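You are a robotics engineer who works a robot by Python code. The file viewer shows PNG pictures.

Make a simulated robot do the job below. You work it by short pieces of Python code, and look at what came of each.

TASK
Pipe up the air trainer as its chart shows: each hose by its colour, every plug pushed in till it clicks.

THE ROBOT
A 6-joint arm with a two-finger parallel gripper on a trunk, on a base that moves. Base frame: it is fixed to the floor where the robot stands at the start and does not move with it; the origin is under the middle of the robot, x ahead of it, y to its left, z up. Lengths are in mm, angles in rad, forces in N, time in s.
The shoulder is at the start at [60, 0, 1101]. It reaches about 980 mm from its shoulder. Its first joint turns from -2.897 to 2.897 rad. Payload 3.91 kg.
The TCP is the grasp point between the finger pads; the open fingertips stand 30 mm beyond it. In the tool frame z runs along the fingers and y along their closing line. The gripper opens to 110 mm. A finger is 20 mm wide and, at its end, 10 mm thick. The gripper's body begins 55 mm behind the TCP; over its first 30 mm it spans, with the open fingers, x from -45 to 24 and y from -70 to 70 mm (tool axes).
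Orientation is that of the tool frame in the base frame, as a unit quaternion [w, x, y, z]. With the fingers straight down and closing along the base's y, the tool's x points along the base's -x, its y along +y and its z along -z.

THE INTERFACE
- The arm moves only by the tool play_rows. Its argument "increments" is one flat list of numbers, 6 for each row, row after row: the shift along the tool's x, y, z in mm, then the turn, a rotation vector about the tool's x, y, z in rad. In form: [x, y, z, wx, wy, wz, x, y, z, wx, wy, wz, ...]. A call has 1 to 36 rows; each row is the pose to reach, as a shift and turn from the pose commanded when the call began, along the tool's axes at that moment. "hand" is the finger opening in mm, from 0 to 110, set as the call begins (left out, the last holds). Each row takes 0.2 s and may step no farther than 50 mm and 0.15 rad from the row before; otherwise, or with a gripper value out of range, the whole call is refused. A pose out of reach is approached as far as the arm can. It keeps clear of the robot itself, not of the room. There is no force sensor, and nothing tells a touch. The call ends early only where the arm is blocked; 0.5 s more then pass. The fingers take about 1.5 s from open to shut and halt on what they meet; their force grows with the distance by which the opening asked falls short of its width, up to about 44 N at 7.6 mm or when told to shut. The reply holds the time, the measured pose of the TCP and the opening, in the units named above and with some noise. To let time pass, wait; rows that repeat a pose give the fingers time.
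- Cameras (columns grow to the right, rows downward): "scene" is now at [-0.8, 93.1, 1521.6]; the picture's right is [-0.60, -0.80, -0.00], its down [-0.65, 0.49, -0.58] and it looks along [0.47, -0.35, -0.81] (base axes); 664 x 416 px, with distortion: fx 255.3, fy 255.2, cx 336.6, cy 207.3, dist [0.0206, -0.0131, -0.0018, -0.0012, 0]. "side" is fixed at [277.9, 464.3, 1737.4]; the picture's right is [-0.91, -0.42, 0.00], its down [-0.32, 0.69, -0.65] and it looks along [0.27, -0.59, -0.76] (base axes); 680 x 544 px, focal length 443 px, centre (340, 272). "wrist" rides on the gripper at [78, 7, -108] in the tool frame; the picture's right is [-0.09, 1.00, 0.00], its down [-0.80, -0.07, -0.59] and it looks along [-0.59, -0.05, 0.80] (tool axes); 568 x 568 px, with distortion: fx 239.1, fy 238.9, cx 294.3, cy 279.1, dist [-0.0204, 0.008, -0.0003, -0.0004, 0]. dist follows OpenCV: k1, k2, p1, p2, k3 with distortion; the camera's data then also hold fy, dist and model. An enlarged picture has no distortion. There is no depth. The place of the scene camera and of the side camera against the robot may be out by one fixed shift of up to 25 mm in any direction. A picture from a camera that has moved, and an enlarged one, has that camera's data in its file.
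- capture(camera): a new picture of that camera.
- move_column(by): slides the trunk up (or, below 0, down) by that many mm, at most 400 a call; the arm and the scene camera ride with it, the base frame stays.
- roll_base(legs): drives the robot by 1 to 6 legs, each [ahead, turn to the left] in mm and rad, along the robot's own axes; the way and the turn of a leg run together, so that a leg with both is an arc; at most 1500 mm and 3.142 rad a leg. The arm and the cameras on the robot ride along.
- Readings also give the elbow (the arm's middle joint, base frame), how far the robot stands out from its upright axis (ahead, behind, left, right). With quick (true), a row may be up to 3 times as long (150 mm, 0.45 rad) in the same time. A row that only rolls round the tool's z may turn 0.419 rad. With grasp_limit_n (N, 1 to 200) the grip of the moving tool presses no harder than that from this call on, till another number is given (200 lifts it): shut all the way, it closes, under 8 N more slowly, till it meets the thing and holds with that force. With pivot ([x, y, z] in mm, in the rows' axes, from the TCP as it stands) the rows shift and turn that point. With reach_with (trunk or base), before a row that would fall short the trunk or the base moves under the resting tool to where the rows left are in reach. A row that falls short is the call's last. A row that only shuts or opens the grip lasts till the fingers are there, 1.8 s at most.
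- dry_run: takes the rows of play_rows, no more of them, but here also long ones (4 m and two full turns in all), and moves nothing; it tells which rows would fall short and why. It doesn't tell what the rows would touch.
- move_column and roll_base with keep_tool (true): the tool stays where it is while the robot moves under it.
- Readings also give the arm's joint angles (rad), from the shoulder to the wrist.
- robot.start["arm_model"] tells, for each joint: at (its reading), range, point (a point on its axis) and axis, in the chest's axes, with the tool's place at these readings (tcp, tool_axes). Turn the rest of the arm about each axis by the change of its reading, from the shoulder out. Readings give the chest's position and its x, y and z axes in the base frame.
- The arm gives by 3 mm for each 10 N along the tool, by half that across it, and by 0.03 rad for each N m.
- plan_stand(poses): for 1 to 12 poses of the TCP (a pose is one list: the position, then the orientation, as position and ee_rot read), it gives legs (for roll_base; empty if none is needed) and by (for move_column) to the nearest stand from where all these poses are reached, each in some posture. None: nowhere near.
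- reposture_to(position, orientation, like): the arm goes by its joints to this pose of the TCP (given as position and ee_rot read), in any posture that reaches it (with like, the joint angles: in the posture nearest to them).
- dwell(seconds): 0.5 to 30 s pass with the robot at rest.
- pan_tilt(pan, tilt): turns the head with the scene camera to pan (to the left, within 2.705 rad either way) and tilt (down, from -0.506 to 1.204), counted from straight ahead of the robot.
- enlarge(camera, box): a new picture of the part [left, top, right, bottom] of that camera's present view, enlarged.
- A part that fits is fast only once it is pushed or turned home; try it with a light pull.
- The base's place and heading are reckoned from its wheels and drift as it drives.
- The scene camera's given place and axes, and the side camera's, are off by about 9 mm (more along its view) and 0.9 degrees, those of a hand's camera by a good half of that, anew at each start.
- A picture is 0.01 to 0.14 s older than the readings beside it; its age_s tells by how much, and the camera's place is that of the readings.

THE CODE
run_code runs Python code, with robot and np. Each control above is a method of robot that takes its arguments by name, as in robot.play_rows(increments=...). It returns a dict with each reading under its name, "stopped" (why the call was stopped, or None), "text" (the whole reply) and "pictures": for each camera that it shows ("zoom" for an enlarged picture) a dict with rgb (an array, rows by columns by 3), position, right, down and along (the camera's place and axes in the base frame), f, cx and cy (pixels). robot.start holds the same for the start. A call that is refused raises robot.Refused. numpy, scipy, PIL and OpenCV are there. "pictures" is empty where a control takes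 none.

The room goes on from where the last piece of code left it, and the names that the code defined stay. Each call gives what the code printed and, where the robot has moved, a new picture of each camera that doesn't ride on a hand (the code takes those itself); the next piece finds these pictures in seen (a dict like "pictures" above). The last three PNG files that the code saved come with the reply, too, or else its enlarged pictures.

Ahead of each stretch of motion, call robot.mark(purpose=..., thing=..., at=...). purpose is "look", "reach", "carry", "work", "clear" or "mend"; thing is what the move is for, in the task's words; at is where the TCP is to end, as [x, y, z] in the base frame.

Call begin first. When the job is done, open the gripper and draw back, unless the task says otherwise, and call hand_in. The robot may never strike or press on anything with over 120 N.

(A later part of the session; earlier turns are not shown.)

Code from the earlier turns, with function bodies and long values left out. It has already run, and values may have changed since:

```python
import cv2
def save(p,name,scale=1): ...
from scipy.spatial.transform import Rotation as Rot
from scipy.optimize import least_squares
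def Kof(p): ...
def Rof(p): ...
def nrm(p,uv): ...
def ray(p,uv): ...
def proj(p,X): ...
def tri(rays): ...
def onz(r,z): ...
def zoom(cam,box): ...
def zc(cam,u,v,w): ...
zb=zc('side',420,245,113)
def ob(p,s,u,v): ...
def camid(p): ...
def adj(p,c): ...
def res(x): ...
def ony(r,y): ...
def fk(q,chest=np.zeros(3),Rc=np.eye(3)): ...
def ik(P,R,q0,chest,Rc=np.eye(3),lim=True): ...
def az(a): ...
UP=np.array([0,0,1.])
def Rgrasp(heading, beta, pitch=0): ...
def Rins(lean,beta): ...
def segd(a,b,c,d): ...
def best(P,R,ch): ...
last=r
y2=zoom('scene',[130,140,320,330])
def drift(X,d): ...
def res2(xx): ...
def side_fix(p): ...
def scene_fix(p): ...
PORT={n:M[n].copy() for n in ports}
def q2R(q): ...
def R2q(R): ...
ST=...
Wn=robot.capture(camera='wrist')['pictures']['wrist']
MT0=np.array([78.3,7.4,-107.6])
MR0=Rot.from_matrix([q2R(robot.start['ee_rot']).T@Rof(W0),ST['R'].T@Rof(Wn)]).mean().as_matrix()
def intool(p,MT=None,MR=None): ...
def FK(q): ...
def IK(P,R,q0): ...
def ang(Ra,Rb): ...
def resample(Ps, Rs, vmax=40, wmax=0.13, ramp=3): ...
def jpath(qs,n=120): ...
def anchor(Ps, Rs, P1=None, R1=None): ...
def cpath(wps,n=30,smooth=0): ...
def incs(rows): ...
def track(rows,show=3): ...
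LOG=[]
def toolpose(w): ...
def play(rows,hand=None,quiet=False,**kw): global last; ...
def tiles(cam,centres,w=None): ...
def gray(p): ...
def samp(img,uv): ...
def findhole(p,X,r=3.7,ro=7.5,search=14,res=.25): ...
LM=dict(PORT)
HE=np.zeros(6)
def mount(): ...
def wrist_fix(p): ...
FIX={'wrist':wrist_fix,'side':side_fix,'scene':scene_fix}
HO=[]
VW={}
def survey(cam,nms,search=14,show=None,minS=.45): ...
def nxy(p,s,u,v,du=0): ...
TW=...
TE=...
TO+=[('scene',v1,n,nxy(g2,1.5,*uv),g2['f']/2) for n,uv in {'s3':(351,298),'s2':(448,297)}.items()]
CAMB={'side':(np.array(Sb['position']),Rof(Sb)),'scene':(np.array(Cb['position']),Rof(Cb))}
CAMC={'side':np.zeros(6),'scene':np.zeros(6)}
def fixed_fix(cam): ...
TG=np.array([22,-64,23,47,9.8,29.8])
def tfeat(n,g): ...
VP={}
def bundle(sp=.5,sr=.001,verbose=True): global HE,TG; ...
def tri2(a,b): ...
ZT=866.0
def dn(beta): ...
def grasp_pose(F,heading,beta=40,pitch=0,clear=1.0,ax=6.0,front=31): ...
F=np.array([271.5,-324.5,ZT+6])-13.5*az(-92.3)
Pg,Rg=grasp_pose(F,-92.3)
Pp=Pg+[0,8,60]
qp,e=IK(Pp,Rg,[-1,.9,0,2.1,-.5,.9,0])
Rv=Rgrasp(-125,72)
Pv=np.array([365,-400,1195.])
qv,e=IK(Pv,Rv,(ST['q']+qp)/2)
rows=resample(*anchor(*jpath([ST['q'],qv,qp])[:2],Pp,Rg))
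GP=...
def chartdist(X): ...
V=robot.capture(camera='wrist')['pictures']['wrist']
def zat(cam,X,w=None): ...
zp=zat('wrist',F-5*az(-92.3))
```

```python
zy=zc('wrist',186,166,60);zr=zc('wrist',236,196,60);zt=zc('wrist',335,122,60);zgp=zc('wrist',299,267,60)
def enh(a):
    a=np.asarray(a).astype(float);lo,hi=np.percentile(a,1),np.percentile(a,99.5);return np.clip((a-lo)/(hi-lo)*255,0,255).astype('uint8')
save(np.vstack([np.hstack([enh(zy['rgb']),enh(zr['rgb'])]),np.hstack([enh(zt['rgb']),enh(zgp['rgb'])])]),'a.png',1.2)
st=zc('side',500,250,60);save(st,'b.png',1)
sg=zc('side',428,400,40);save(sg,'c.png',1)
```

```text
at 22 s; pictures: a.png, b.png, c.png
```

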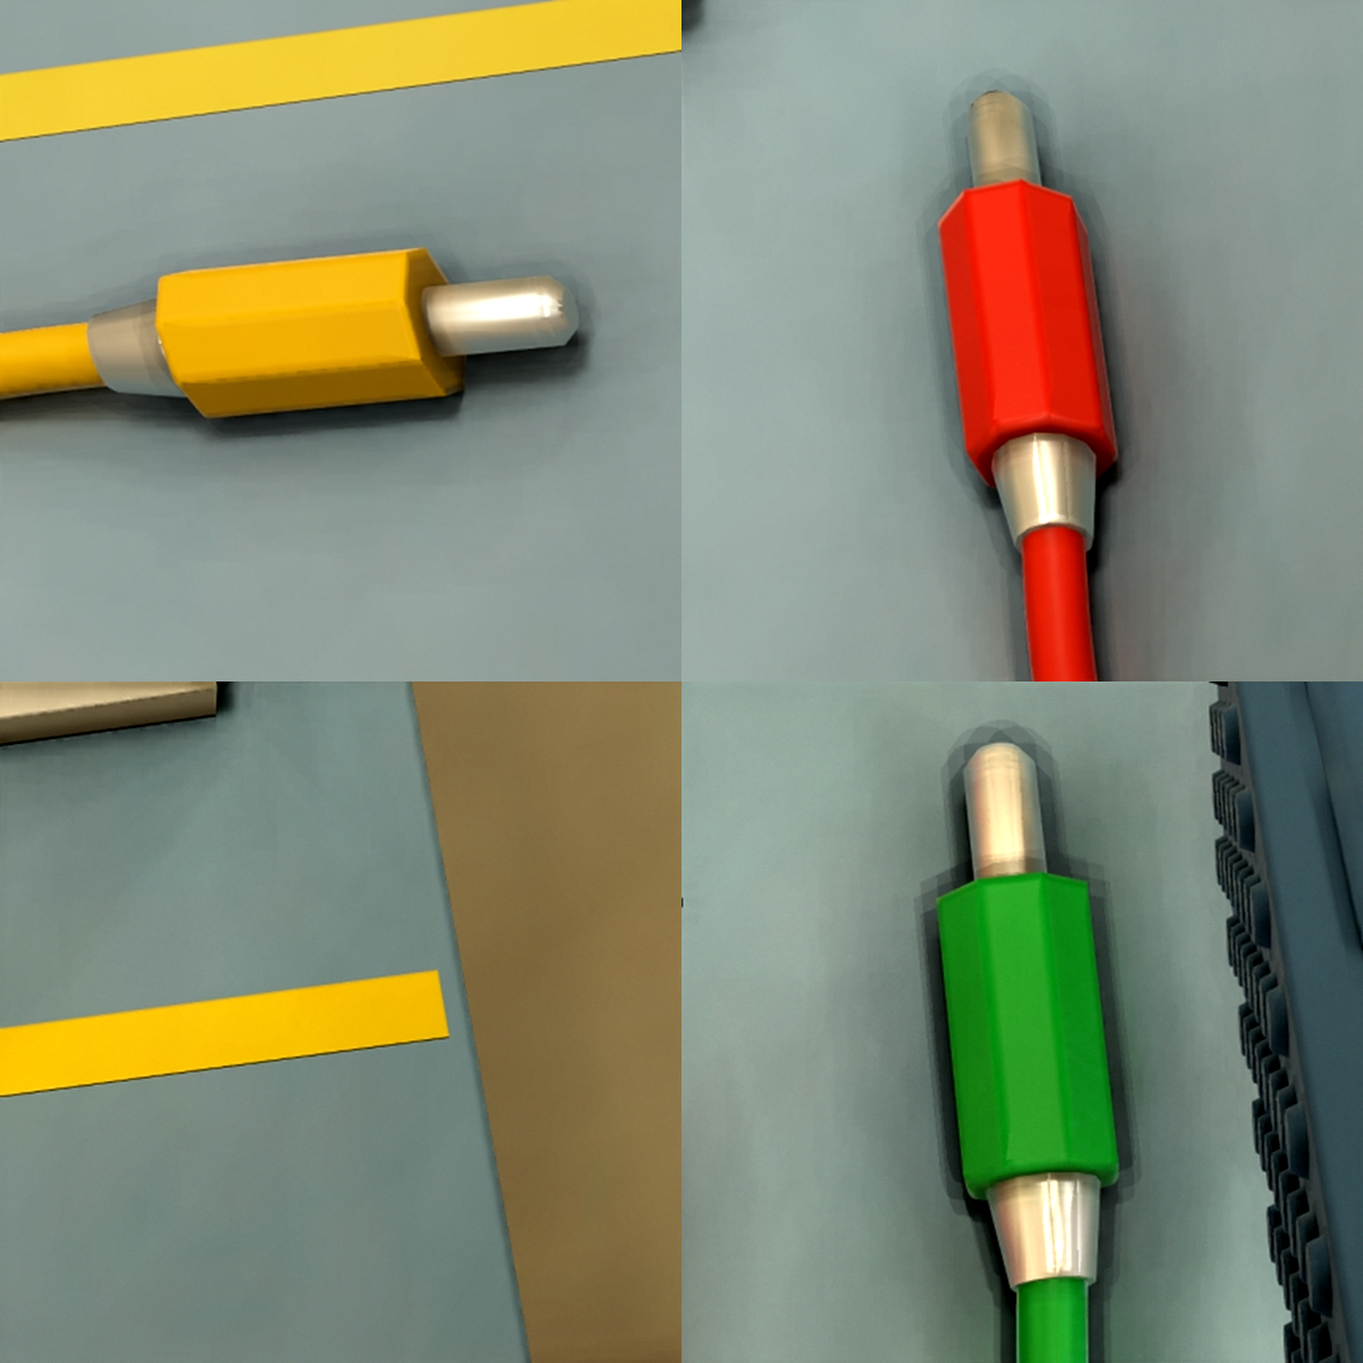

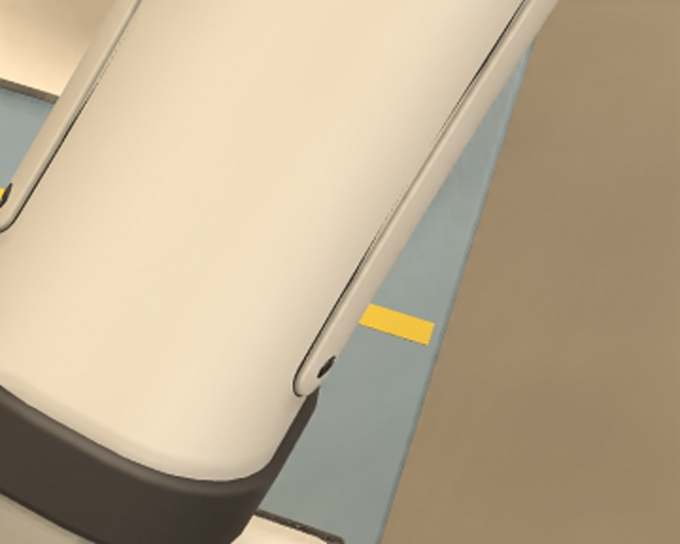

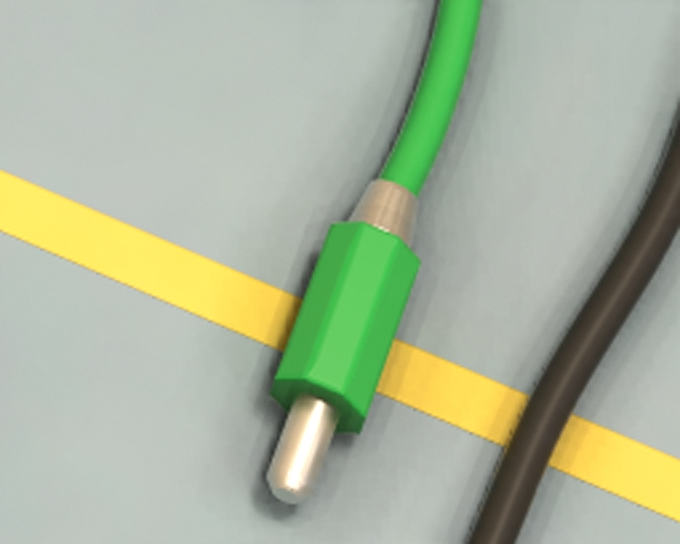

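```python
import inspect
TG=np.r_[TG[:6],55.4]
def tfeat(n,g):
    if n[0]=='s': return np.array([g[0],[-g[3],-g[2],g[2],g[3]][int(n[1])],g[1]])
    return np.array([g[4]*(1 if n[2]=='+' else -1),g[6]*(1 if n[1]=='p' else -1),g[5]])
rv=lambda w:Rot.from_rotvec(w).as_matrix()
def bundle(sp=2,sr=.003,verbose=True):
    global HE,TG
    ln=[n for n in LM if sum(o[2]==n for o in HO)>=1];wv=[v for v in VW if v[0]=='wrist'];li={n:i for i,n in enumerate(ln)}
    TP={v:toolpose(VW[v]) for v in wv};groups={}
    for cam,v,n,xy,f in HO: groups.setdefault(v,[]).append((li[n],*xy,f))
    groups={v:np.array(g) for v,g in groups.items()};L0=np.array([LM[n] for n in ln]);N=25+6*len(wv)
    def un(x): return x[:6],{'side':x[6:12],'scene':x[12:18]},x[18:25],x[25:N].reshape(-1,6),x[N:].reshape(-1,3)
    def f(x,dbg=False):
        he,cm,g,vp,X=un(x);t=MT0+he[:3];m=rv(he[3:])@MR0;r=[];RV=Rot.from_rotvec(vp[:,3:]).as_matrix()
        tp={v:(TP[v][0]+vp[i,:3],RV[i]@TP[v][1]) for i,v in enumerate(wv)}
        cp={c:(CAMB[c][0]+cm[c][:3],rv(cm[c][3:])@CAMB[c][1]) for c in cm}
        for v,G in groups.items():
            P,R=(tp[v][0]+tp[v][1]@t,tp[v][1]@m) if v[0]=='wrist' else cp[v[0]]
            c=(X[G[:,0].astype(int)]-P)@R;e=(c[:,:2]/c[:,2:]-G[:,1:3])*G[:,3:]/.3;r+=list(e.ravel())
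            if dbg: print(v,len(G),'rms px %.2f'%(.3*np.sqrt((e**2).mean())),(vp[wv.index(v)]*[1,1,1,1e3,1e3,1e3]) if v[0]=='wrist' else '')
        for n,xy,ff in TW: c=(tfeat(n,g)-t)@m;r+=list((c[:2]/c[2]-xy)*ff/1.)
        for xy,sx,sy in TE: d=m@[*xy,1];p=t+d*(g[6]*sy-t[1])/d[1];r.append((p[0]-sx*g[4])/.3)
        for cam,v,n,xy,ff in TO: c=(tp[v][0]+tp[v][1]@tfeat(n,g)-cp[cam][0])@cp[cam][1];r+=list((c[:2]/c[2]-xy)*ff/1.)
        r+=list(he/[5,5,5,.008,.008,.008])+[(g[4]-9.8)/.3,(g[5]-29.8)/.4,(g[6]-55.4)/.3]
        for c in cm: r+=list(cm[c]/[20,20,20,.02,.02,.02])
        r+=list((vp/[sp,sp,sp,sr,sr,sr]).ravel())+list(((X-L0)/50).ravel())
        for grp in(list(PORT),['ts1','ts2','ts3','ts4'],['j1','j2','j3','j4'],['pl0','pl1','pl2','pl3']):
            z=X[[li[n] for n in grp if n in li],2];r+=list((z-z.mean())/.1)
        r+=[(np.linalg.norm(X[li['pl%d'%i]]-X[li['pl%d'%((i+1)%4)]])-76)/.4 for i in range(4)]
        return np.array(r)
    x0=np.r_[HE,CAMC['side'],CAMC['scene'],TG,np.ravel([VP.get(v,np.zeros(6)) for v in wv]),L0.ravel()]
    s=least_squares(f,x0,x_scale='jac',loss='soft_l1',f_scale=2,max_nfev=40);he,cm,g,vp,X=un(s.x)
    HE=he.copy();TG=g.copy();CAMC.update({k:v.copy() for k,v in cm.items()});VP.update(dict(zip(wv,vp.copy())))
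    for n,p in zip(ln,X):
        LM[n]=p.copy()
        if n in PORT: PORT[n]=p.copy()
    if verbose:
        f(s.x,True);print('cost %.1f'%s.cost,'HE',HE*[1,1,1,1e3,1e3,1e3],'TG',TG);print({n:LM[n] for n in ln})
bundle()
def tool_true(v): P,R=toolpose(VW[v]);return P+VP[v][:3],rv(VP[v][3:])@R
def wcam(p,T):
    P,R=T;t,m=mount();q=dict(p);q['position']=P+R@t;q['right'],q['down'],q['along']=(R@m).T;return q
Tn=tool_true(('wrist',3))
def px(s,u,v,du=0,dv=0): return ((u-du+.5)/s-.5,(v-dv+.5)/s-.5)
for a,b in(((437,970),(434,323)),((448,1037),(429,345))):
    print('tape',*tri([ray(wcam(zt,Tn),px(1.2,*a,0,681.6)),ray(FIX['side'](st),b)]))
print('gtip',*tri([ray(wcam(zgp,Tn),px(1.2,998,745,681.6,681.6)),ray(FIX['scene'](y2),px(1.6,607,599))]))
print('ytip',*tri([ray(wcam(zy,Tn),px(1.2,573,311)),ray(FIX['scene'](y2),px(1.6,676,432)),ray(FIX['side'](zb),px(1.5,780,413))]))
```

```text
('wrist', 0) 15 rms px 0.07 [-0.13  0.74 -0.52 -0.38  0.39 -0.81]
('side', 1) 23 rms px 0.06 
('scene', 2) 16 rms px 0.10 
('wrist', 3) 5 rms px 0.06 [ 0.03 -0.86  0.48  0.94  0.11  0.39]
cost 11.5 HE [-6.78  1.08  1.16  1.41 -5.85  3.1 ] TG [ 23.34 -64.    25.17  45.91   9.73  29.83  55.68]
{'Y': array([ 564.25, -550.19,  904.57]), 'X': array([ 500.25, -549.92,  904.57]), 'IN': array([ 483.84, -634.8 ,  904.55]), 'OUT': array([ 483.49, -718.7 ,  904.57]), 'PILOT': array([ 579.56, -689.2 ,  904.57]), 'FEED': array([ 579.33, -733.17,  904.56]), 'A': array([ 579.11, -777.11,  904.56]), 'B': array([ 578.88, -821.06,  904.55]), 'PUSH': array([ 483.03, -824.57,  904.57]), 'PULL': array([ 482.55, -928.45,  904.57]), 'ts1': array([ 442.58, -507.71,  871.8 ]), 'ts2': array([ 610.46, -508.42,  871.82]), 'j1': array([ 480.33, -342.02,  867.78]), 'j2': array([ 444.31, -341.8 ,  867.83]), 'j3': array([ 444.17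, -377.79,  867.76]), 'new': array([382.58, 107.07, 867.78]), 'ss': array([ 795.64, -233.64,  871.85]), 'ts3': array([  608.15, -1001.95,   871.82]), 'ts4': array([  440.19, -1001.14,   871.81]), 'j4': array([ 480.14, -377.94,  867.78]), 'pl0': array([541.76, -42.51, 871.83]), 'pl1': array([465.77, -42.19, 871.83]), 'pl2': array([ 465.36, -118.1 ,  871.82]), 'pl3': array([ 541.34, -118.49,  871.82])}
tape [ 204.81 -463.25  859.66] [0.03243124575814069, 0.032431245758009826]
tape [ 204.34 -457.21  857.85] [0.09999080695662146, 0.09999080695659034]
gtip [ 269.91 -319.36  867.49] [0.7253500907164554, 0.7253500907166316]
ytip [ 356.85 -420.71  867.35] [0.7400301671926475, 0.902820632089762, 0.18949184971313415]
at 22 s; pictures: none, as the robot has not moved
```

```python
from scipy.ndimage import gaussian_filter1d
DIM=np.array([6.0,24.,3.0,13.,1.6,2.0,4.8,3.5,8.]) # half flats, barrel length, stem r, stem length, tip r, tip cone, collar r0, r1, length
def plugframe(v):
    h,p,ro=v[3:6];d=az(h)*np.cos(np.radians(p))-UP*np.sin(np.radians(p));s=az(h+90);u=np.cross(d,s)
    c,n=np.cos(np.radians(ro)),np.sin(np.radians(ro));return np.array(v[:3]),np.array([d,c*s+n*u,-n*s+c*u]).T
def plug_edges(c,D,sel=None):
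    # c: camera centre in plug axes (x along the tip). Returns points, tangents, kinds
    w,L,rs,Ls,rt,Lt,c0,c1,Lc=D;Rv=w/np.cos(np.pi/8);a=np.pi/8+np.arange(8)*np.pi/4;V=np.c_[np.cos(a),np.sin(a)]*Rv
    P=[];T=[];K=[]
    if sel is None:
        fa=a+np.pi/8;vis=(np.cos(fa)*c[1]+np.sin(fa)*c[2])>w
        sel=(vis,c[0]>0,c[0]<-L,c[0]>Ls,c[0]<-L-Lc)
    vis,ff,bf,tf,cf=sel
    def seg(A,B,n,k,m=.12):
        for t in np.linspace(m,1-m,n): P.append(A+(B-A)*t);T.append(B-A);K.append(k)
    for i in range(8):
        if vis[i]!=vis[i-1]: seg(np.r_[0,V[i]],np.r_[-L,V[i]],14,0,.06)
        j=(i+1)%8
        if vis[i]!=ff: seg(np.r_[0,V[i]],np.r_[0,V[j]],4,1,.2)
        elif vis[i] and ff: seg(np.r_[0,V[i]],np.r_[0,V[j]],4,7,.2)
        if vis[i]!=bf: seg(np.r_[-L,V[i]],np.r_[-L,V[j]],4,2,.2)
    ph=np.arctan2(c[2],c[1]);rho=np.hypot(c[1],c[2])
    def cone(x0,r0,x1,r1,n,k):
        rc=r0+(r1-r0)*(c[0]-x0)/(x1-x0);dl=np.arccos(np.clip(rc/rho,-1,1))
        for s in(-1,1):
            e=np.array([np.cos(ph+s*dl),np.sin(ph+s*dl)]);seg(np.r_[x0,r0*e],np.r_[x1,r1*e],n,k,.15)
    def arc(x,r,p0,n,k,span=1.):
        for t in p0+np.linspace(-span,span,n): P.append(np.array([x,r*np.cos(t),r*np.sin(t)]));T.append(np.array([0,-np.sin(t),np.cos(t)]));K.append(k)
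    cone(0,rs,Ls-Lt,rs,9,3);cone(Ls-Lt,rs,Ls,rt,2,4);cone(-L,c0,-L-Lc,c1,4,5)
    arc(Ls,rt,ph+(np.pi if tf else 0),5,4,.7);arc(-L-Lc,c1,ph,7,6,.8)
    return np.array(P),np.array(T),np.array(K),sel
def selfvis(P,c,D):
    w,L,rs,Ls,rt,Lt,c0,c1,Lc=D;u=c-P;u/=np.linalg.norm(u,axis=1)[:,None];Q=P[:,None]+u[:,None]*np.arange(.8,45,.4)[None,:,None]
    x=Q[...,0];rr=np.hypot(Q[...,1],Q[...,2])
    r=np.where((x<0)&(x>-L),w-.05,np.where((x>=0)&(x<Ls-1),rs-.15,np.where((x<=-L)&(x>-L-Lc),c0+(c1-c0)*(-L-x)/Lc-.15,np.where(x<=-L-Lc,2.8,0))))
    return ~(rr<r).any(1)
def fingvis(X,C,T,grip):
    P,R=T;X=(X-P)@R;C=(C-P)@R;u=C-X;u/=np.linalg.norm(u,axis=1)[:,None];Q=X[:,None]+u[:,None]*np.arange(0,130,1.)[None,:,None]
    y=np.abs(Q[...,1]);fin=(np.abs(Q[...,0])<10.5)&(Q[...,2]<30.5)&(Q[...,2]>-55)&(y>grip/2-.4)&(y<grip/2+17)
    body=(np.abs(Q[...,0])<24.5)&(Q[...,2]<-54)&(Q[...,2]>-105)&(y<62)
    return ~(fin|body).any(1)
def pin(p,X): c=(X-p['position'])@Rof(p);return c[:,:2]/c[:,2:]*p['f']+[p['cx'],p['cy']]
def edge_meas(p,F,A,D,S,occ=None,kinds=None):
    c=(p['position']-F)@A;P,T,K,sel=plug_edges(c,D);X=F+P@A.T;uv=pin(p,X);t=pin(p,X+.01*T@A.T)-uv;t/=np.linalg.norm(t,axis=1)[:,None];n=np.c_[-t[:,1],t[:,0]]
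    ok=selfvis(P,c,D);H,W=p['rgb'].shape[:2];ok&=(uv[:,0]>3)&(uv[:,0]<W-3)&(uv[:,1]>3)&(uv[:,1]<H-3)
    if occ: ok&=fingvis(X,p['position'],*occ)
    if kinds is not None: ok&=np.isin(K,kinds)
    sc=p['f']/((F-p['position'])@p['along']);Sp=max(S*sc,2.);s=np.arange(-Sp-2,Sp+2.01,.5);im=np.sqrt(np.asarray(p['rgb']).astype(np.float32))*16
    prof=0
    for dt in np.array([-.25,0,.25])*sc:
        Q=(uv+t*dt)[:,None]+n[:,None]*s[None,:,None];prof=prof+np.stack([samp(im[...,k],Q.reshape(-1,2)).reshape(len(uv),-1) for k in range(3)],-1)/3
    dp=gaussian_filter1d(prof,1.6,axis=1,order=1)*2;g=np.sqrt(.35*(dp.mean(2)**2)*3+((dp-dp.mean(2,keepdims=True))**2).sum(2)*1.5)
    i=np.clip((g*np.exp(-.5*(s/Sp)**2*1.5)).argmax(1),1,len(s)-2);k=np.arange(len(uv))
    for _ in range(3): i=np.clip(i+(g[k,i+1]>g[k,i]).astype(int)-(g[k,i-1]>g[k,i]).astype(int),1,len(s)-2)
    a,b,c_=g[k,i-1],g[k,i],g[k,i+1];o=s[i]+.5*np.clip(.5*(a-c_)/np.minimum(a-2*b+c_,-1e-6),-1,1)
    wt=ok*np.clip(b/6,0,1)*(b>1.2)*(np.abs(o)<Sp+1)
    return dict(p=p,sel=sel,m=uv+n*o[:,None],n=n,w=wt,K=K,sc=sc)
def edge_res(e,F,A,D):
    p=e['p'];P=plug_edges((p['position']-F)@A,D,e['sel'])[0];return ((pin(p,F+P@A.T)-e['m'])*e['n']).sum(1)*e['w']/np.hypot(.5,.06*e['sc'])
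def fitplug(views,v0,sig=(20,20,20,20,20,20),sched=(2.5,1.5,.8,.5,.35),frame=None,kinds=None):
    # views: (picture with corrected pose, finger occlusion or None)
    v0=np.array(v0,float);v=v0.copy();pf=frame or plugframe
    for S in sched:
        E=[edge_meas(p,*pf(v),DIM,S,occ,kinds) for p,occ in views]
        s=least_squares(lambda v:np.concatenate([edge_res(e,*pf(v),DIM) for e in E]+[np.repeat((v-v0)/sig/4,16)]),v,loss='cauchy',f_scale=max(1,S*2.5),x_scale=[1,1,1,3,3,5],max_nfev=15);v=s.x
    sd=np.sqrt(np.diag(np.linalg.inv(s.jac.T@s.jac)));rr=s.fun[:-96];return v,sd,E,float(np.median(np.abs(rr[rr!=0])))
def drawfit(e,F,A,size=520,D=None):
    p=e['p'];D=DIM if D is None else D;P=plug_edges((p['position']-F)@A,D,e['sel'])[0];uv=pin(p,F+P@A.T);c=pin(p,(F-9*A[:,0])[None])[0];k=size/(58*e['sc'])
    Mx=np.array([[k,0,size/2-k*c[0]],[0,k,size/2-k*c[1]]]);im=cv2.warpAffine(np.ascontiguousarray(p['rgb']),Mx,(size,size),flags=cv2.INTER_CUBIC);im=enh(im)
    for a,w in zip(uv,e['w']):
        if w>0: q=Mx@[*a,1];cv2.circle(im,(int(q[0]*16),int(q[1]*16)),20,(255,0,255),-1,cv2.LINE_AA,4)
    return im
Z0=867.6
SETS={'g':[(wcam(zp,Tn),(Tn,30)),(FIX['scene'](y2),None)],'r':[(wcam(zr,Tn),(Tn,30)),(FIX['scene'](y2),None),(FIX['side'](zb),None)],'y':[(wcam(zy,Tn),None),(FIX['scene'](y2),None),(FIX['side'](zb),None)]}
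V0={}
for k,(p,a,b) in {'g':(zgp,px(1.2,998,745,681.6,681.6),px(1.2,1055,1280,681.6,681.6)),'r':(zr,px(1.2,995,95,681.6),px(1.2,1055,545,681.6)),'y':(zy,px(1.2,573,311),px(1.2,105,355))}.items():
    A=onz(ray(wcam(p,Tn),a),Z0);B=onz(ray(wcam(p,Tn),b),Z0);h=np.degrees(np.arctan2(*(A-B)[1::-1]));print(k,np.linalg.norm(A-B));V0[k]=[*(A-13*az(h)),h,0,0]
ims=[];FV={}
for k in SETS:
    v,sd,E,m=fitplug(SETS[k],V0[k]);FV[k]=v;print(k,v,sd,m);ims+=[drawfit(e,*plugframe(v),400) for e in E]
save(np.vstack([np.hstack(ims[:4]),np.hstack(ims[4:])]),'a.png')
```

```text
g 44.837850633039004
r 45.88844186859174
y 45.20199677208498
g [ 270.7  -306.75  866.78  -90.2     0.14    0.98] [0.02 0.07 0.18 0.12 0.3  1.3 ] 0.6967966627976877
r [ 326.76 -389.31  866.62  -85.72   -0.47   -2.94] [0.03 0.08 0.11 0.08 0.12 0.81] 0.5466642855425542
y [ 369.44 -421.93  866.52  177.87    0.13    0.39] [0.06 0.1  0.11 0.13 0.14 0.41] 0.606877611162383
at 22 s; pictures: a.png
```

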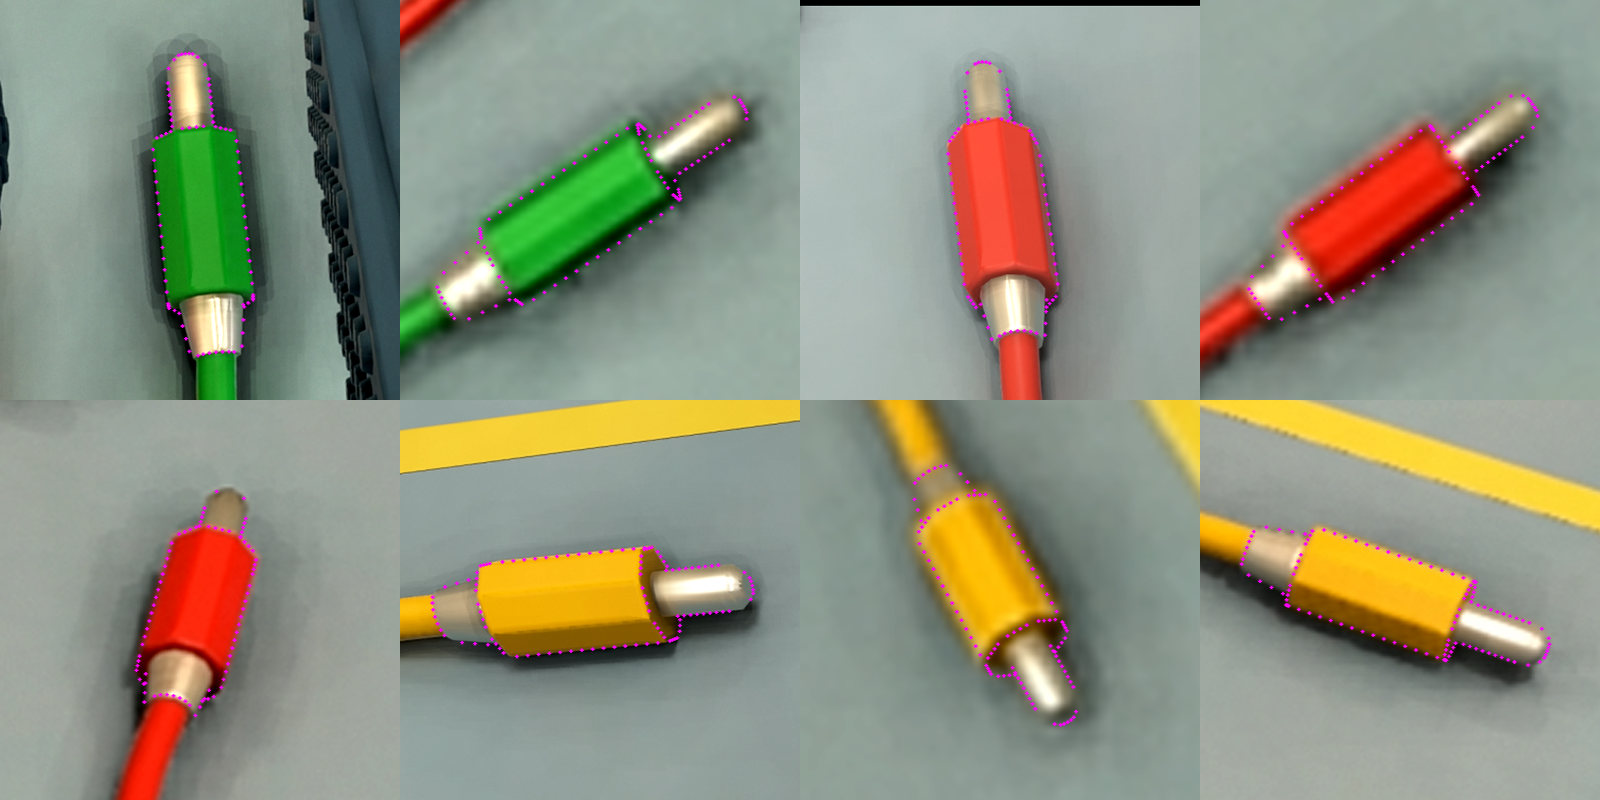

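```python
def fitdims(SETS,FV,extra=None):
    global DIM
    ks=list(SETS)
    for S in(.6,.4,.3):
        E={k:[edge_meas(p,*plugframe(FV[k]),DIM,S,occ) for p,occ in SETS[k]] for k in ks}
        def f(x):
            r=[edge_res(e,*plugframe(x[9+6*i:15+6*i]),x[:9]) for i,k in enumerate(ks) for e in E[k]]
            return np.concatenate(r+[(x[:9]-DIM)/1.]+([extra(x)] if extra else []))
        s=least_squares(f,np.r_[DIM,np.ravel([FV[k] for k in ks])],loss='cauchy',max_nfev=15);DIM=s.x[:9].copy()
        for i,k in enumerate(ks): FV[k]=s.x[9+6*i:15+6*i].copy()
    print(DIM,FV,s.cost)
fitdims(SETS,FV)
S2={k:v[:1] for k,v in SETS.items()}
for zz in(866.6,867.2,867.8):
    fitdims(S2,FV,lambda x:np.repeat(np.r_[(x[11::6]-zz)/.05,x[13::6]/.2],20))
```

```text
[ 6.03 23.46  2.98 12.84  1.84  1.47  4.67  3.27  8.35] {'g': array([ 270.67, -306.5 ,  867.36,  -90.11,    0.01,    0.11]), 'r': array([ 326.72, -389.15,  866.74,  -85.72,   -0.37,   -1.63]), 'y': array([ 369.81, -422.36,  866.05,  178.73,    1.18,   -0.14])} 235.40873030121554
[ 6.05 23.61  2.98 12.84  1.88  1.46  4.64  3.38  8.42] {'g': array([ 270.68, -306.79,  866.6 ,  -90.1 ,    0.  ,    0.06]), 'r': array([ 326.76, -389.27,  866.6 ,  -85.65,   -0.01,   -1.11]), 'y': array([ 369.45, -421.88,  866.6 ,  177.78,    0.03,   -0.84])} 43.3746067250393
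[ 6.03 23.52  2.98 12.82  1.86  1.46  4.63  3.36  8.4 ] {'g': array([ 270.67, -306.58,  867.2 ,  -90.1 ,    0.  ,    0.07]), 'r': array([ 326.59, -388.82,  867.2 ,  -85.65,   -0.01,   -1.19]), 'y': array([ 369.18, -421.34,  867.2 ,  177.78,    0.03,   -0.85])} 40.99723870556754
[ 6.01 23.45  2.97 12.78  1.86  1.45  4.62  3.35  8.38] {'g': array([ 270.66, -306.37,  867.8 ,  -90.1 ,    0.  ,    0.07]), 'r': array([ 326.42, -388.38,  867.8 ,  -85.65,   -0.01,   -1.18]), 'y': array([ 368.88, -420.81,  867.8 ,  177.78,    0.03,   -0.85])} 40.930443816302855
at 22 s; pictures: none, as the robot has not moved
```

```python
DIM=np.array([6.02,23.52,2.98,12.82,1.86,1.46,4.63,3.36,8.4]);ZT=861.3;ZA=ZT+6
def tocmd(P,R,T):
    # command that should bring the true tool (now at T) to P,R
    dR=R@T[1].T;return ST['P']+(P-T[0]),dR@ST['R']
def line(P,R,vmax=25,wmax=.1,ramp=3,hold=0):
    rows=resample(*cpath([(P,R)]),vmax=vmax,wmax=wmax,ramp=ramp);return rows+[rows[-1]]*hold
vg=np.array([270.67,-306.6,ZA,-90.1,0,0]);Pg,Rg=grasp_pose(vg[:3],vg[3],clear=1.8)
print(Tn[0]-ST['P'],1000*Rot.from_matrix(Tn[1]@ST['R'].T).as_rotvec())
r=play(line(*tocmd(Pg,Rg,Tn),vmax=18))
def locate(nms,search=10,show=None,T0=None):
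    # true tool pose from the landmarks in the wrist view (the map is held fixed)
    o=survey('wrist',nms,search=search,show=show);v=list(VW)[-1];P0,R0=toolpose(VW[v]);t,m=mount();G=[h for h in HO if h[1]==v]
    X=np.array([LM[h[2]] for h in G]).reshape(-1,3);xy=np.array([h[3] for h in G]).reshape(-1,2)
    def f(x):
        R=rv(x[3:])@R0;c=(X-P0-x[:3]-R@t)@(R@m);return np.r_[((c[:,:2]/c[:,2:]-xy)*1434/.6).ravel(),x/[1.5,1.5,1.5,.003,.003,.003]]
    s=least_squares(f,np.zeros(6),x_scale='jac',loss='soft_l1',f_scale=2);VP[v]=s.x;T=tool_true(v)
    print('locate',len(G),'corr',s.x*[1,1,1,1e3,1e3,1e3],'rms %.2f'%(.6*np.sqrt((s.fun[:-6]**2).mean())) if len(G) else '','true-cmd',T[0]-ST['P'],1000*Rot.from_matrix(T[1]@ST['R'].T).as_rotvec())
    return T
Tn=locate(['j1','j2','j3','ts1','X'],show='c.png')
def wz(X,T,w=None):
    u,v=proj(wcam(Wn,T),X)[0];return wcam(zc('wrist',u,v,w or 568/6),T)
def plugpic(v,T,frame=None):
    F,A=(frame or plugframe)(v);X=F-9*A[:,0];dist=(X-wcam(Wn,T)['position'])@wcam(Wn,T)['along'];return wz(X,T,max(568/6,239*66/dist))
def toolrel(F,A,T,beta=40):
    d,n=dn(beta);f=T[1].T@(F-T[0]);a=T[1].T@A[:,0]
    print('in tool: front %.2f side %.2f low %.2f | beta %.2f yaw %.2f'%(f@d,f[1],f@n,np.degrees(np.arctan2(a[0],a[2])),np.degrees(np.arcsin(a[1]))));return f,a
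zq=plugpic(vg,Tn);v,sd,E,m=fitplug([(zq,(Tn,30))],vg,sig=(5,5,5,5,.5,3));print(v,sd,m);toolrel(*plugframe(v),Tn);save(drawfit(E[0],*plugframe(v),700),'a.png')
print('finger low corner z',(Tn[0]+Tn[1]@[-10,0,30])[2]-ZT)
```

```text
[ 0.56  1.   -1.22] [-2.23  4.12  1.2 ]
t 23.6 cmd [ 270.16 -276.6   891.27] meas-cmd [ 0.34 -0.1  -1.17] cam-cmd [ 0.53  1.9  -0.96] rot mrad [-3.81  2.53 -0.17] grip 30.4 q [-1.    0.9   2.06 -0.49  1.03 -0.11] chest [ -23.1 -491.8 1160.9]
j1 [-0.62  0.74  0.  ] r1.82 S1.02 sd0.08 
j2 [-0.64  0.76  0.  ] r1.84 S0.64 sd0.08 
j3 [-0.64  0.7   0.  ] r1.82 S1.01 sd0.08 
ts1 [-0.87  0.72  0.  ] r1.83 S0.74 sd0.08 
locate 4 corr [ 0.74 -0.97 -0.25 -0.47 -0.43  0.79] rms 0.11 true-cmd [ 1.27  0.92 -1.21] [-4.28  2.09  0.62]
[ 270.6  -306.57  867.06  -90.1    -0.08   -0.46] [0.02 0.1  0.21 0.06 0.25 0.59] 0.28406731041324595
in tool: front 30.85 side 0.81 low 23.05 | beta 39.97 yaw -0.03
finger low corner z 1.8490755798516147
at 24 s; pictures: scene, side, c.png, a.png
```

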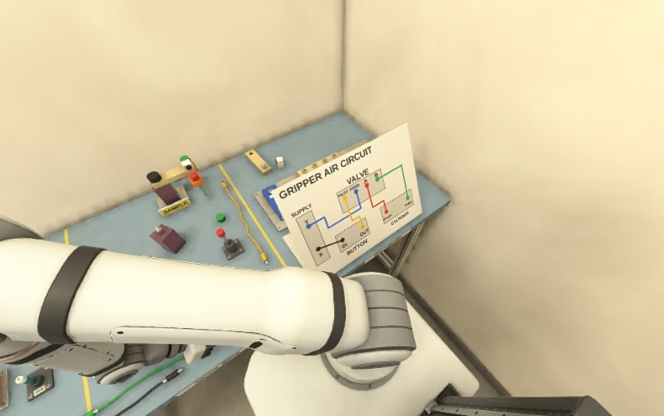

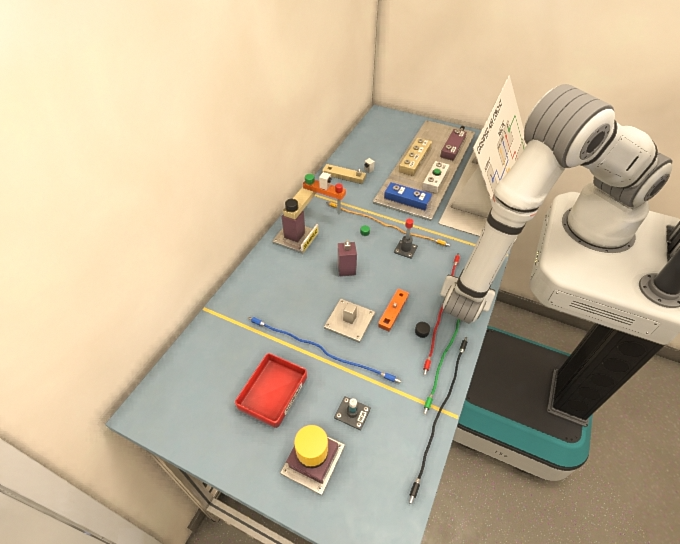

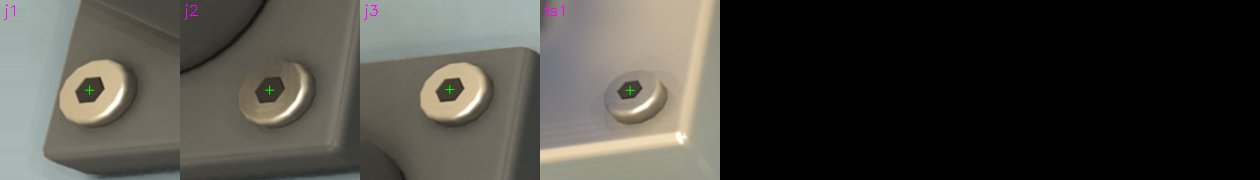

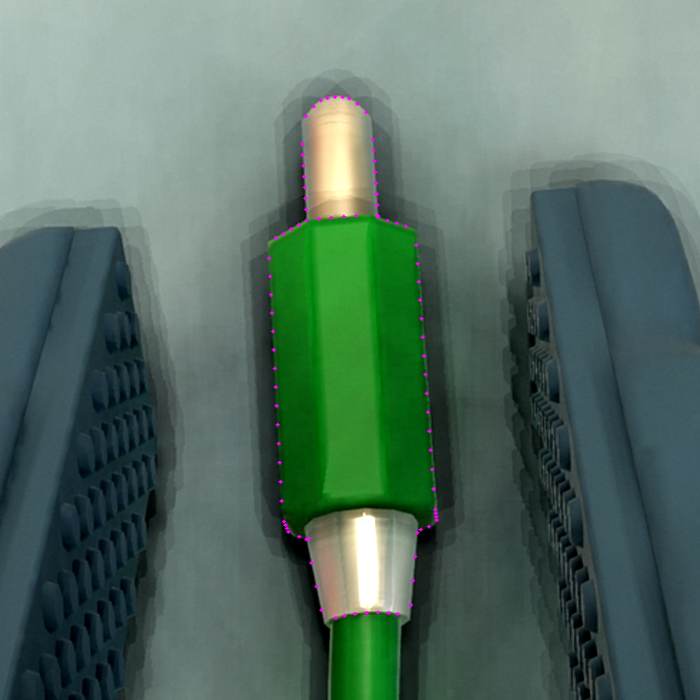

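```python
Pg,Rg=grasp_pose(v[:3],v[3],clear=1.0)
P,R=tocmd(Pg,Rg,Tn)
r=play([(P,R),(P,R)],hand=0)
print(r['text'])
TI=(np.zeros(3),np.eye(3))
def handframe(v):
    # plug in tool axes: front centre, beta, yaw, roll
    b,y,ro=np.radians(v[3:6]);d=np.array([np.sin(b)*np.cos(y),np.sin(y),np.cos(b)*np.cos(y)]);s=np.array([0,1.,0]);s=s-d*(s@d);s/=np.linalg.norm(s);u=np.cross(d,s)
    return np.array(v[:3]),np.array([d,np.cos(ro)*s+np.sin(ro)*u,-np.sin(ro)*s+np.cos(ro)*u]).T
def inhand(h0,sig=(3,1,3,4,2,4),name='a.png',beta=40,**kw):
    z=plugpic(h0,TI,handframe);h,sd,E,m=fitplug([(z,(TI,last['grip_width']))],h0,sig=sig,frame=handframe,**kw)
    print('hand',h,'sd',sd,'res %.2f'%m);toolrel(*handframe(h),TI,beta)
    if name: save(drawfit(E[0],*handframe(h),700),name)
    return h,z
d_,n_=dn(40);h0=np.r_[31*d_+22*n_,40,0,0]
H,zh0=inhand(h0)
```

```text
t 24.3 cmd [ 269.38 -276.49  890.21] meas-cmd [ 0.02 -0.61 -1.01] cam-cmd [ 1.27  0.15 -0.91] rot mrad [-5.36  0.59  1.11] grip 11.3 q [-1.    0.91  2.06 -0.5   1.03 -0.11] chest [ -23.1 -491.9 1160.9]
clock: 24.3
position: [269.4, -277.1, 889.2]
ee_rot: [-0.299, -0.639, 0.642, -0.3]
grip_width: 11.3
joint angles: [-1.004, 0.906, 0.0, 2.059, -0.496, 1.028, -0.106]
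elbow: [216.4, -204.5, 1379.0]
joints allow a turn about the tool's z of: [2.967, -2.793]
trunk travel left (down, up): [-586.0, 24.0]
robot x, y, heading: [-25.5, -491.7, 0.011]
stands out: [352.0, 260.0, 429.0, 263.0]
chest position: [-23.1, -491.9, 1160.9]
chest axes: [[1.0, 0.0073, -0.0001], [-0.0073, 1.0, -0.0001], [0.0001, 0.0001, 1.0]]
head pan, tilt: [-0.644, 0.948]
hand [ 2.09 -0.09 37.4  40.31 -0.28 -2.95] sd [0.14 0.03 0.31 0.37 0.09 2.24] res 0.20
in tool: front 29.99 side -0.09 low 22.44 | beta 40.31 yaw -0.28
at 24 s; pictures: scene, side, a.png
```

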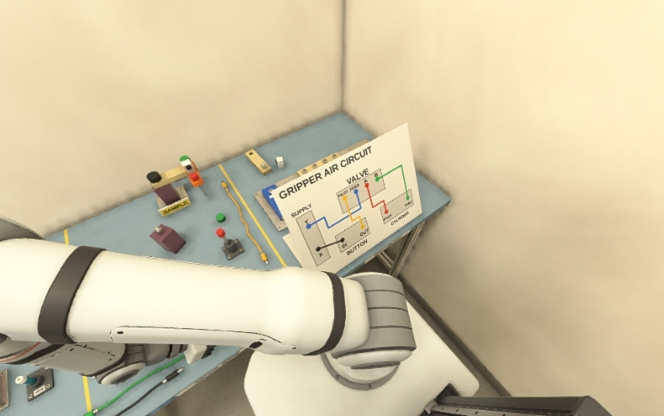

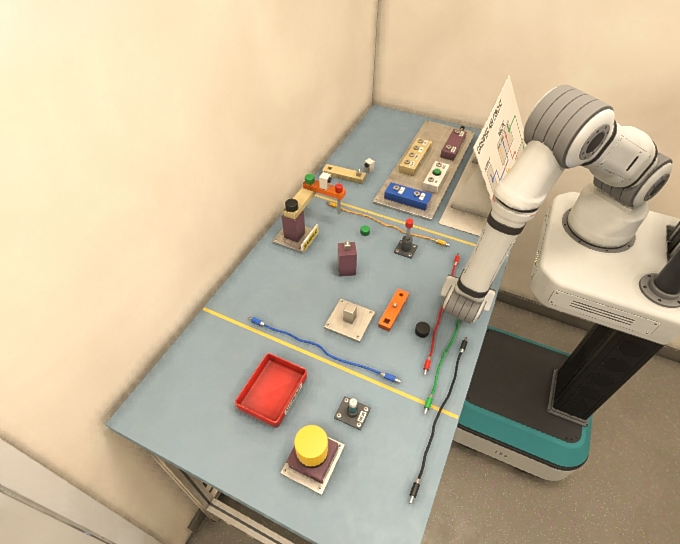

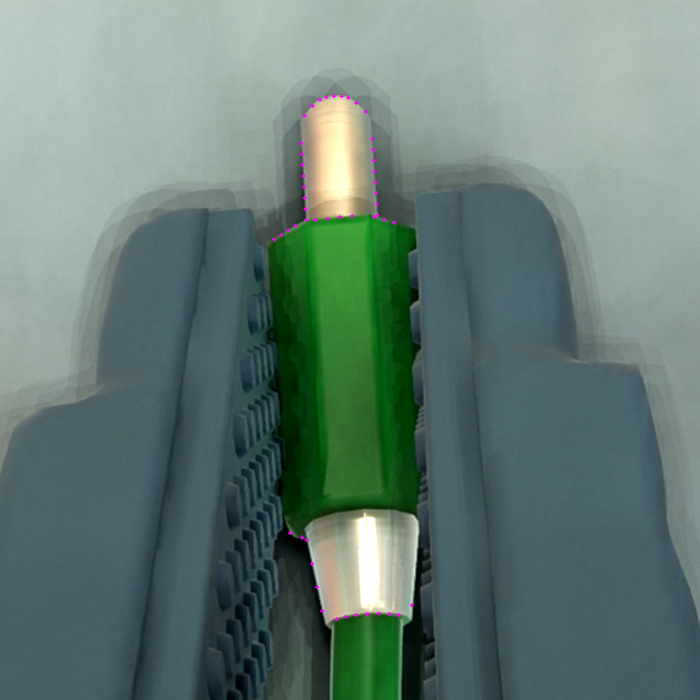

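```python
def Rroll(lean,frac,beta=40):
    # from the pick-up attitude (frac 0) to plug-down (frac 1) by a roll about the fingers
    tilt=np.radians((90-beta)*(1-frac)+beta*frac);z=-az(lean)*np.sin(tilt)-UP*np.cos(tilt);x=-az(lean)*np.cos(tilt)+UP*np.sin(tilt)
    return np.array([x,np.cross(z,x),z]).T@rv([0,0,np.pi*frac])
print(ang(Rroll(90,0),Rgrasp(-90,40)),ang(Rroll(45,1),Rins(45,40)))
wps=[(ST['P']+[0,8,60],ST['R']),(np.array([280,-170,1110.]),Rroll(90,.15)),(np.array([300,-120,1290.]),Rroll(85,.4))]
rows=resample(*cpath(wps,smooth=14),vmax=32,wmax=.11);track(rows);print(robot.dry_run(increments=incs(rows))['text'])
robot.mark(purpose='carry',thing='green hose',at=[300,-120,1290])
r=play(rows)
H2,zh1=inhand(H)
save(zoom('side',[330,120,600,420]),'b.png',1.5)
```

```text
1.5687093565993434e-16 2.1868057542544332e-16
0 [ 269. -275.  900.] [-1.01  0.87  2.07 -0.49  1.04 -0.12] e0.0 dq0.03 chart fore 382 tool 335
3 [ 271. -251.  976.] [-1.03  0.71  2.05 -0.43  1.2  -0.11] e0.0 dq0.07 chart fore 401 tool 302
6 [ 276. -206. 1053.] [-1.07  0.6   1.93 -0.37  1.41  0.03] e0.0 dq0.07 chart fore 440 tool 305
9 [ 283. -167. 1133.] [-1.08  0.53  1.76 -0.34  1.63  0.24] e0.0 dq0.08 chart fore 476 tool 325
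12 [ 290. -144. 1202.] [-1.08  0.5   1.6  -0.32  1.81  0.49] e0.0 dq0.08 chart fore 497 tool 351
15 [ 298. -126. 1268.] [-1.08  0.48  1.43 -0.32  1.98  0.74] e0.0 dq0.08 chart fore 514 tool 383
16 [ 299. -122. 1283.] [-1.08  0.48  1.39 -0.32  2.01  0.8 ] e1.7 dq0.06 chart fore 518 tool 391
17 [ 300. -120. 1290.] [-1.08  0.47  1.38 -0.32  2.01  0.82] e5.3 dq0.03 chart fore 519 tool 395
would fall short: row 18 (row 18: joint 5 at its end (1 is at the shoulder); short by 9.0 mm and 0.035 rad; no clear posture reaches the last pose from here; it does with the base 200.0 mm ahead and 0.0 to the left; it does with the tool turned by [0.244, 0.035, -0.052] rad about the base axes; with reach_with the robot looks for a place from which the rows are in reach)
t 28.2 cmd [ 300. -120. 1290.] meas-cmd [-0.4 -3.3 -8.4] cam-cmd [ 1.49 -0.9  -8.  ] rot mrad [ 4.14 17.24 26.17] grip 11.2 q [-1.07  0.49  1.38 -0.32  2.01  0.8 ] chest [ -23.3 -492.1 1160.9]
hand [ 2.19 -0.12 37.07 40.33 -0.65 -2.07] sd [0.15 0.03 0.32 0.38 0.1  3.06] res 0.40
in tool: front 29.81 side -0.12 low 22.15 | beta 40.33 yaw -0.65
at 30 s; pictures: scene, side, a.png, b.png
```

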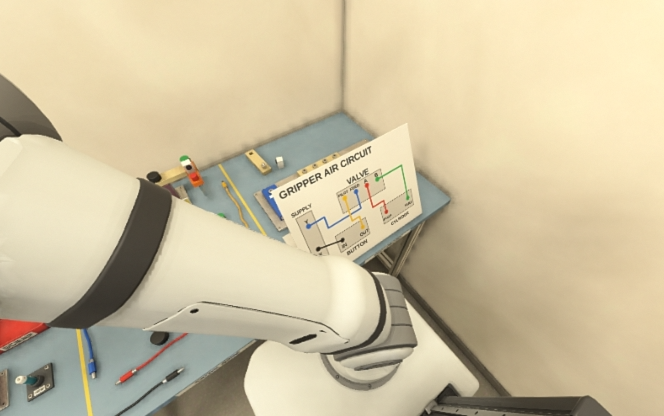

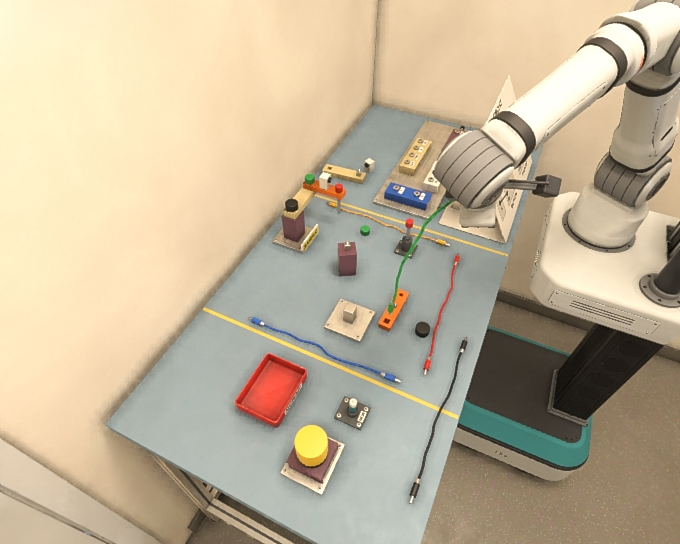

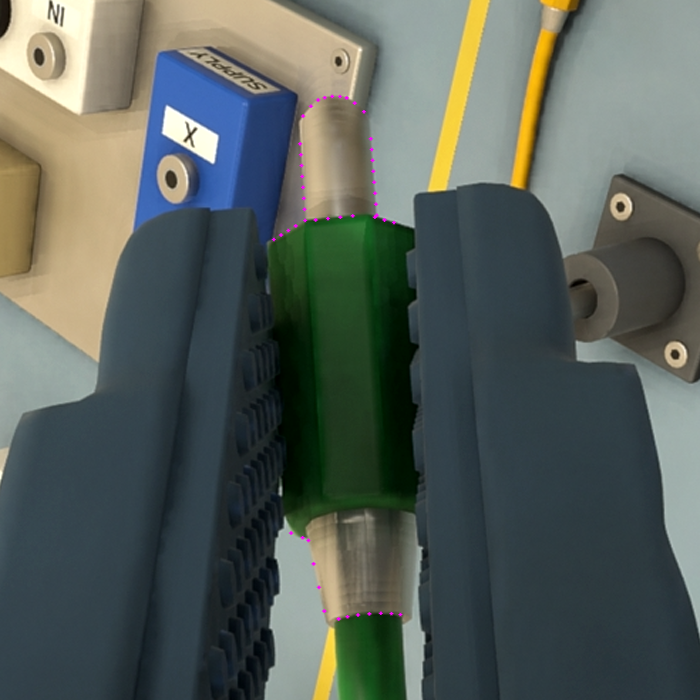

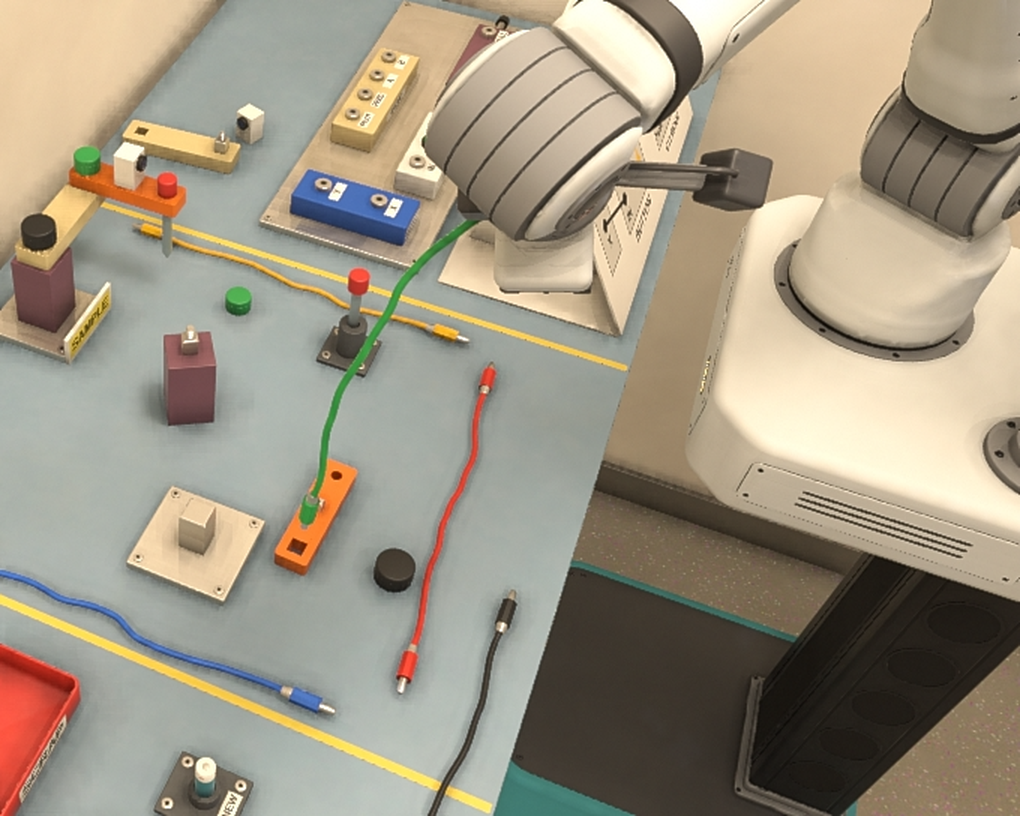

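```python
def gowrap(rows,**kw):
    t=robot.dry_run(increments=incs(rows[:36]))['text']
    if 'every row is in reach' not in t: print('NOT RUN:',t);return None
    return play(rows,**kw)
Tm=toolpose(robot.capture(camera='wrist')['pictures']['wrist']);Fh,Ah=handframe(H2);Fw=Tm[0]+Tm[1]@Fh;dw=Tm[1]@Ah[:,0];print(Fw,dw)
zs=FIX['side'](zoom('side',[330,120,600,420]));nb=np.cross(dw,UP);nb/=np.linalg.norm(nb)
prev=Fw-32*dw;L=0
for uv in [(470,225),(440,245),(410,273),(385,315),(355,365),(332,410),(323,460),(314,497),(305,530)]:
    o,d=ray(zs,px(1.5,*uv));X=o+d*((Fw-o)@nb)/(d@nb);L+=np.linalg.norm(X-prev);prev=X;print(X,round(L))
o=survey('wrist',list(LM),search=8,show='c.png')
save(robot.capture(camera='wrist')['pictures']['wrist'],'a.png',1.3)
```

```text
[ 297.53 -147.54 1256.35] [-0.66 -0.66 -0.37]
[ 343.77 -101.55 1266.17] 36
[ 356.53  -88.87 1255.77] 56
[ 368.59  -76.87 1238.44] 81
[ 377.05  -68.46 1206.9 ] 114
[ 387.92  -57.65 1166.95] 157
[ 396.21  -49.4  1127.31] 198
[ 396.78  -48.84 1074.37] 251
[ 398.62  -47.01 1032.56] 293
[400.97 -44.67 992.98] 333
Y [-5.44 -4.5   0.  ] r1.63 S0.00 sd0.22 REJ
X [2.8  0.69 0.  ] r3.35 S0.95 sd0.04 
IN [2.86 0.52 0.  ] r3.30 S0.89 sd0.03 
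OUT [2.88 0.54 0.  ] r3.27 S0.86 sd0.03 
PILOT [3.05 0.38 0.  ] r3.25 S0.82 sd0.04 
FEED [3.04 0.16 0.  ] r3.25 S0.78 sd0.05 
A [3.06 0.19 0.  ] r3.24 S0.77 sd0.04 
B [3.13 0.17 0.  ] r3.20 S0.74 sd0.05 
PUSH [2.89 0.34 0.  ] r3.22 S0.76 sd0.05 
PULL [-8.56  6.22  0.  ] r2.38 S0.73 sd0.97 REJ
ts1 [2.49 0.73 0.  ] r1.70 S0.86 sd0.04 
ts2 [-0.4  0.2  0. ] r1.84 S0.34 sd0.19 REJ
j1 [2.49 1.06 0.  ] r1.72 S0.95 sd0.05 
j2 [2.41 1.06 0.  ] r1.76 S0.77 sd0.06 
j3 [2.51 0.96 0.  ] r1.74 S0.93 sd0.05 
ss [3.77 7.16 0.  ] r1.08 S0.03 sd0.36 REJ
ts3 [3.18 0.26 0.  ] r1.69 S0.52 sd0.05 
ts4 [-7.23  7.04  0.  ] r0.89 S0.00 sd0.15 REJ
j4 [-2.79 -7.53  0.  ] r1.49 S0.64 sd0.38 REJ
pl0 [1.43 4.02 0.  ] r1.12 S0.01 sd0.28 REJ
pl1 [-2.91  8.32  0.  ] r0.89 S0.01 sd0.15 REJ
pl2 [2.26 1.46 0.  ] r1.77 S0.99 sd0.07 
pl3 [-4.87 -1.98  0.  ] r0.93 S0.02 sd0.12 REJ
at 36 s; pictures: c.png, a.png
```

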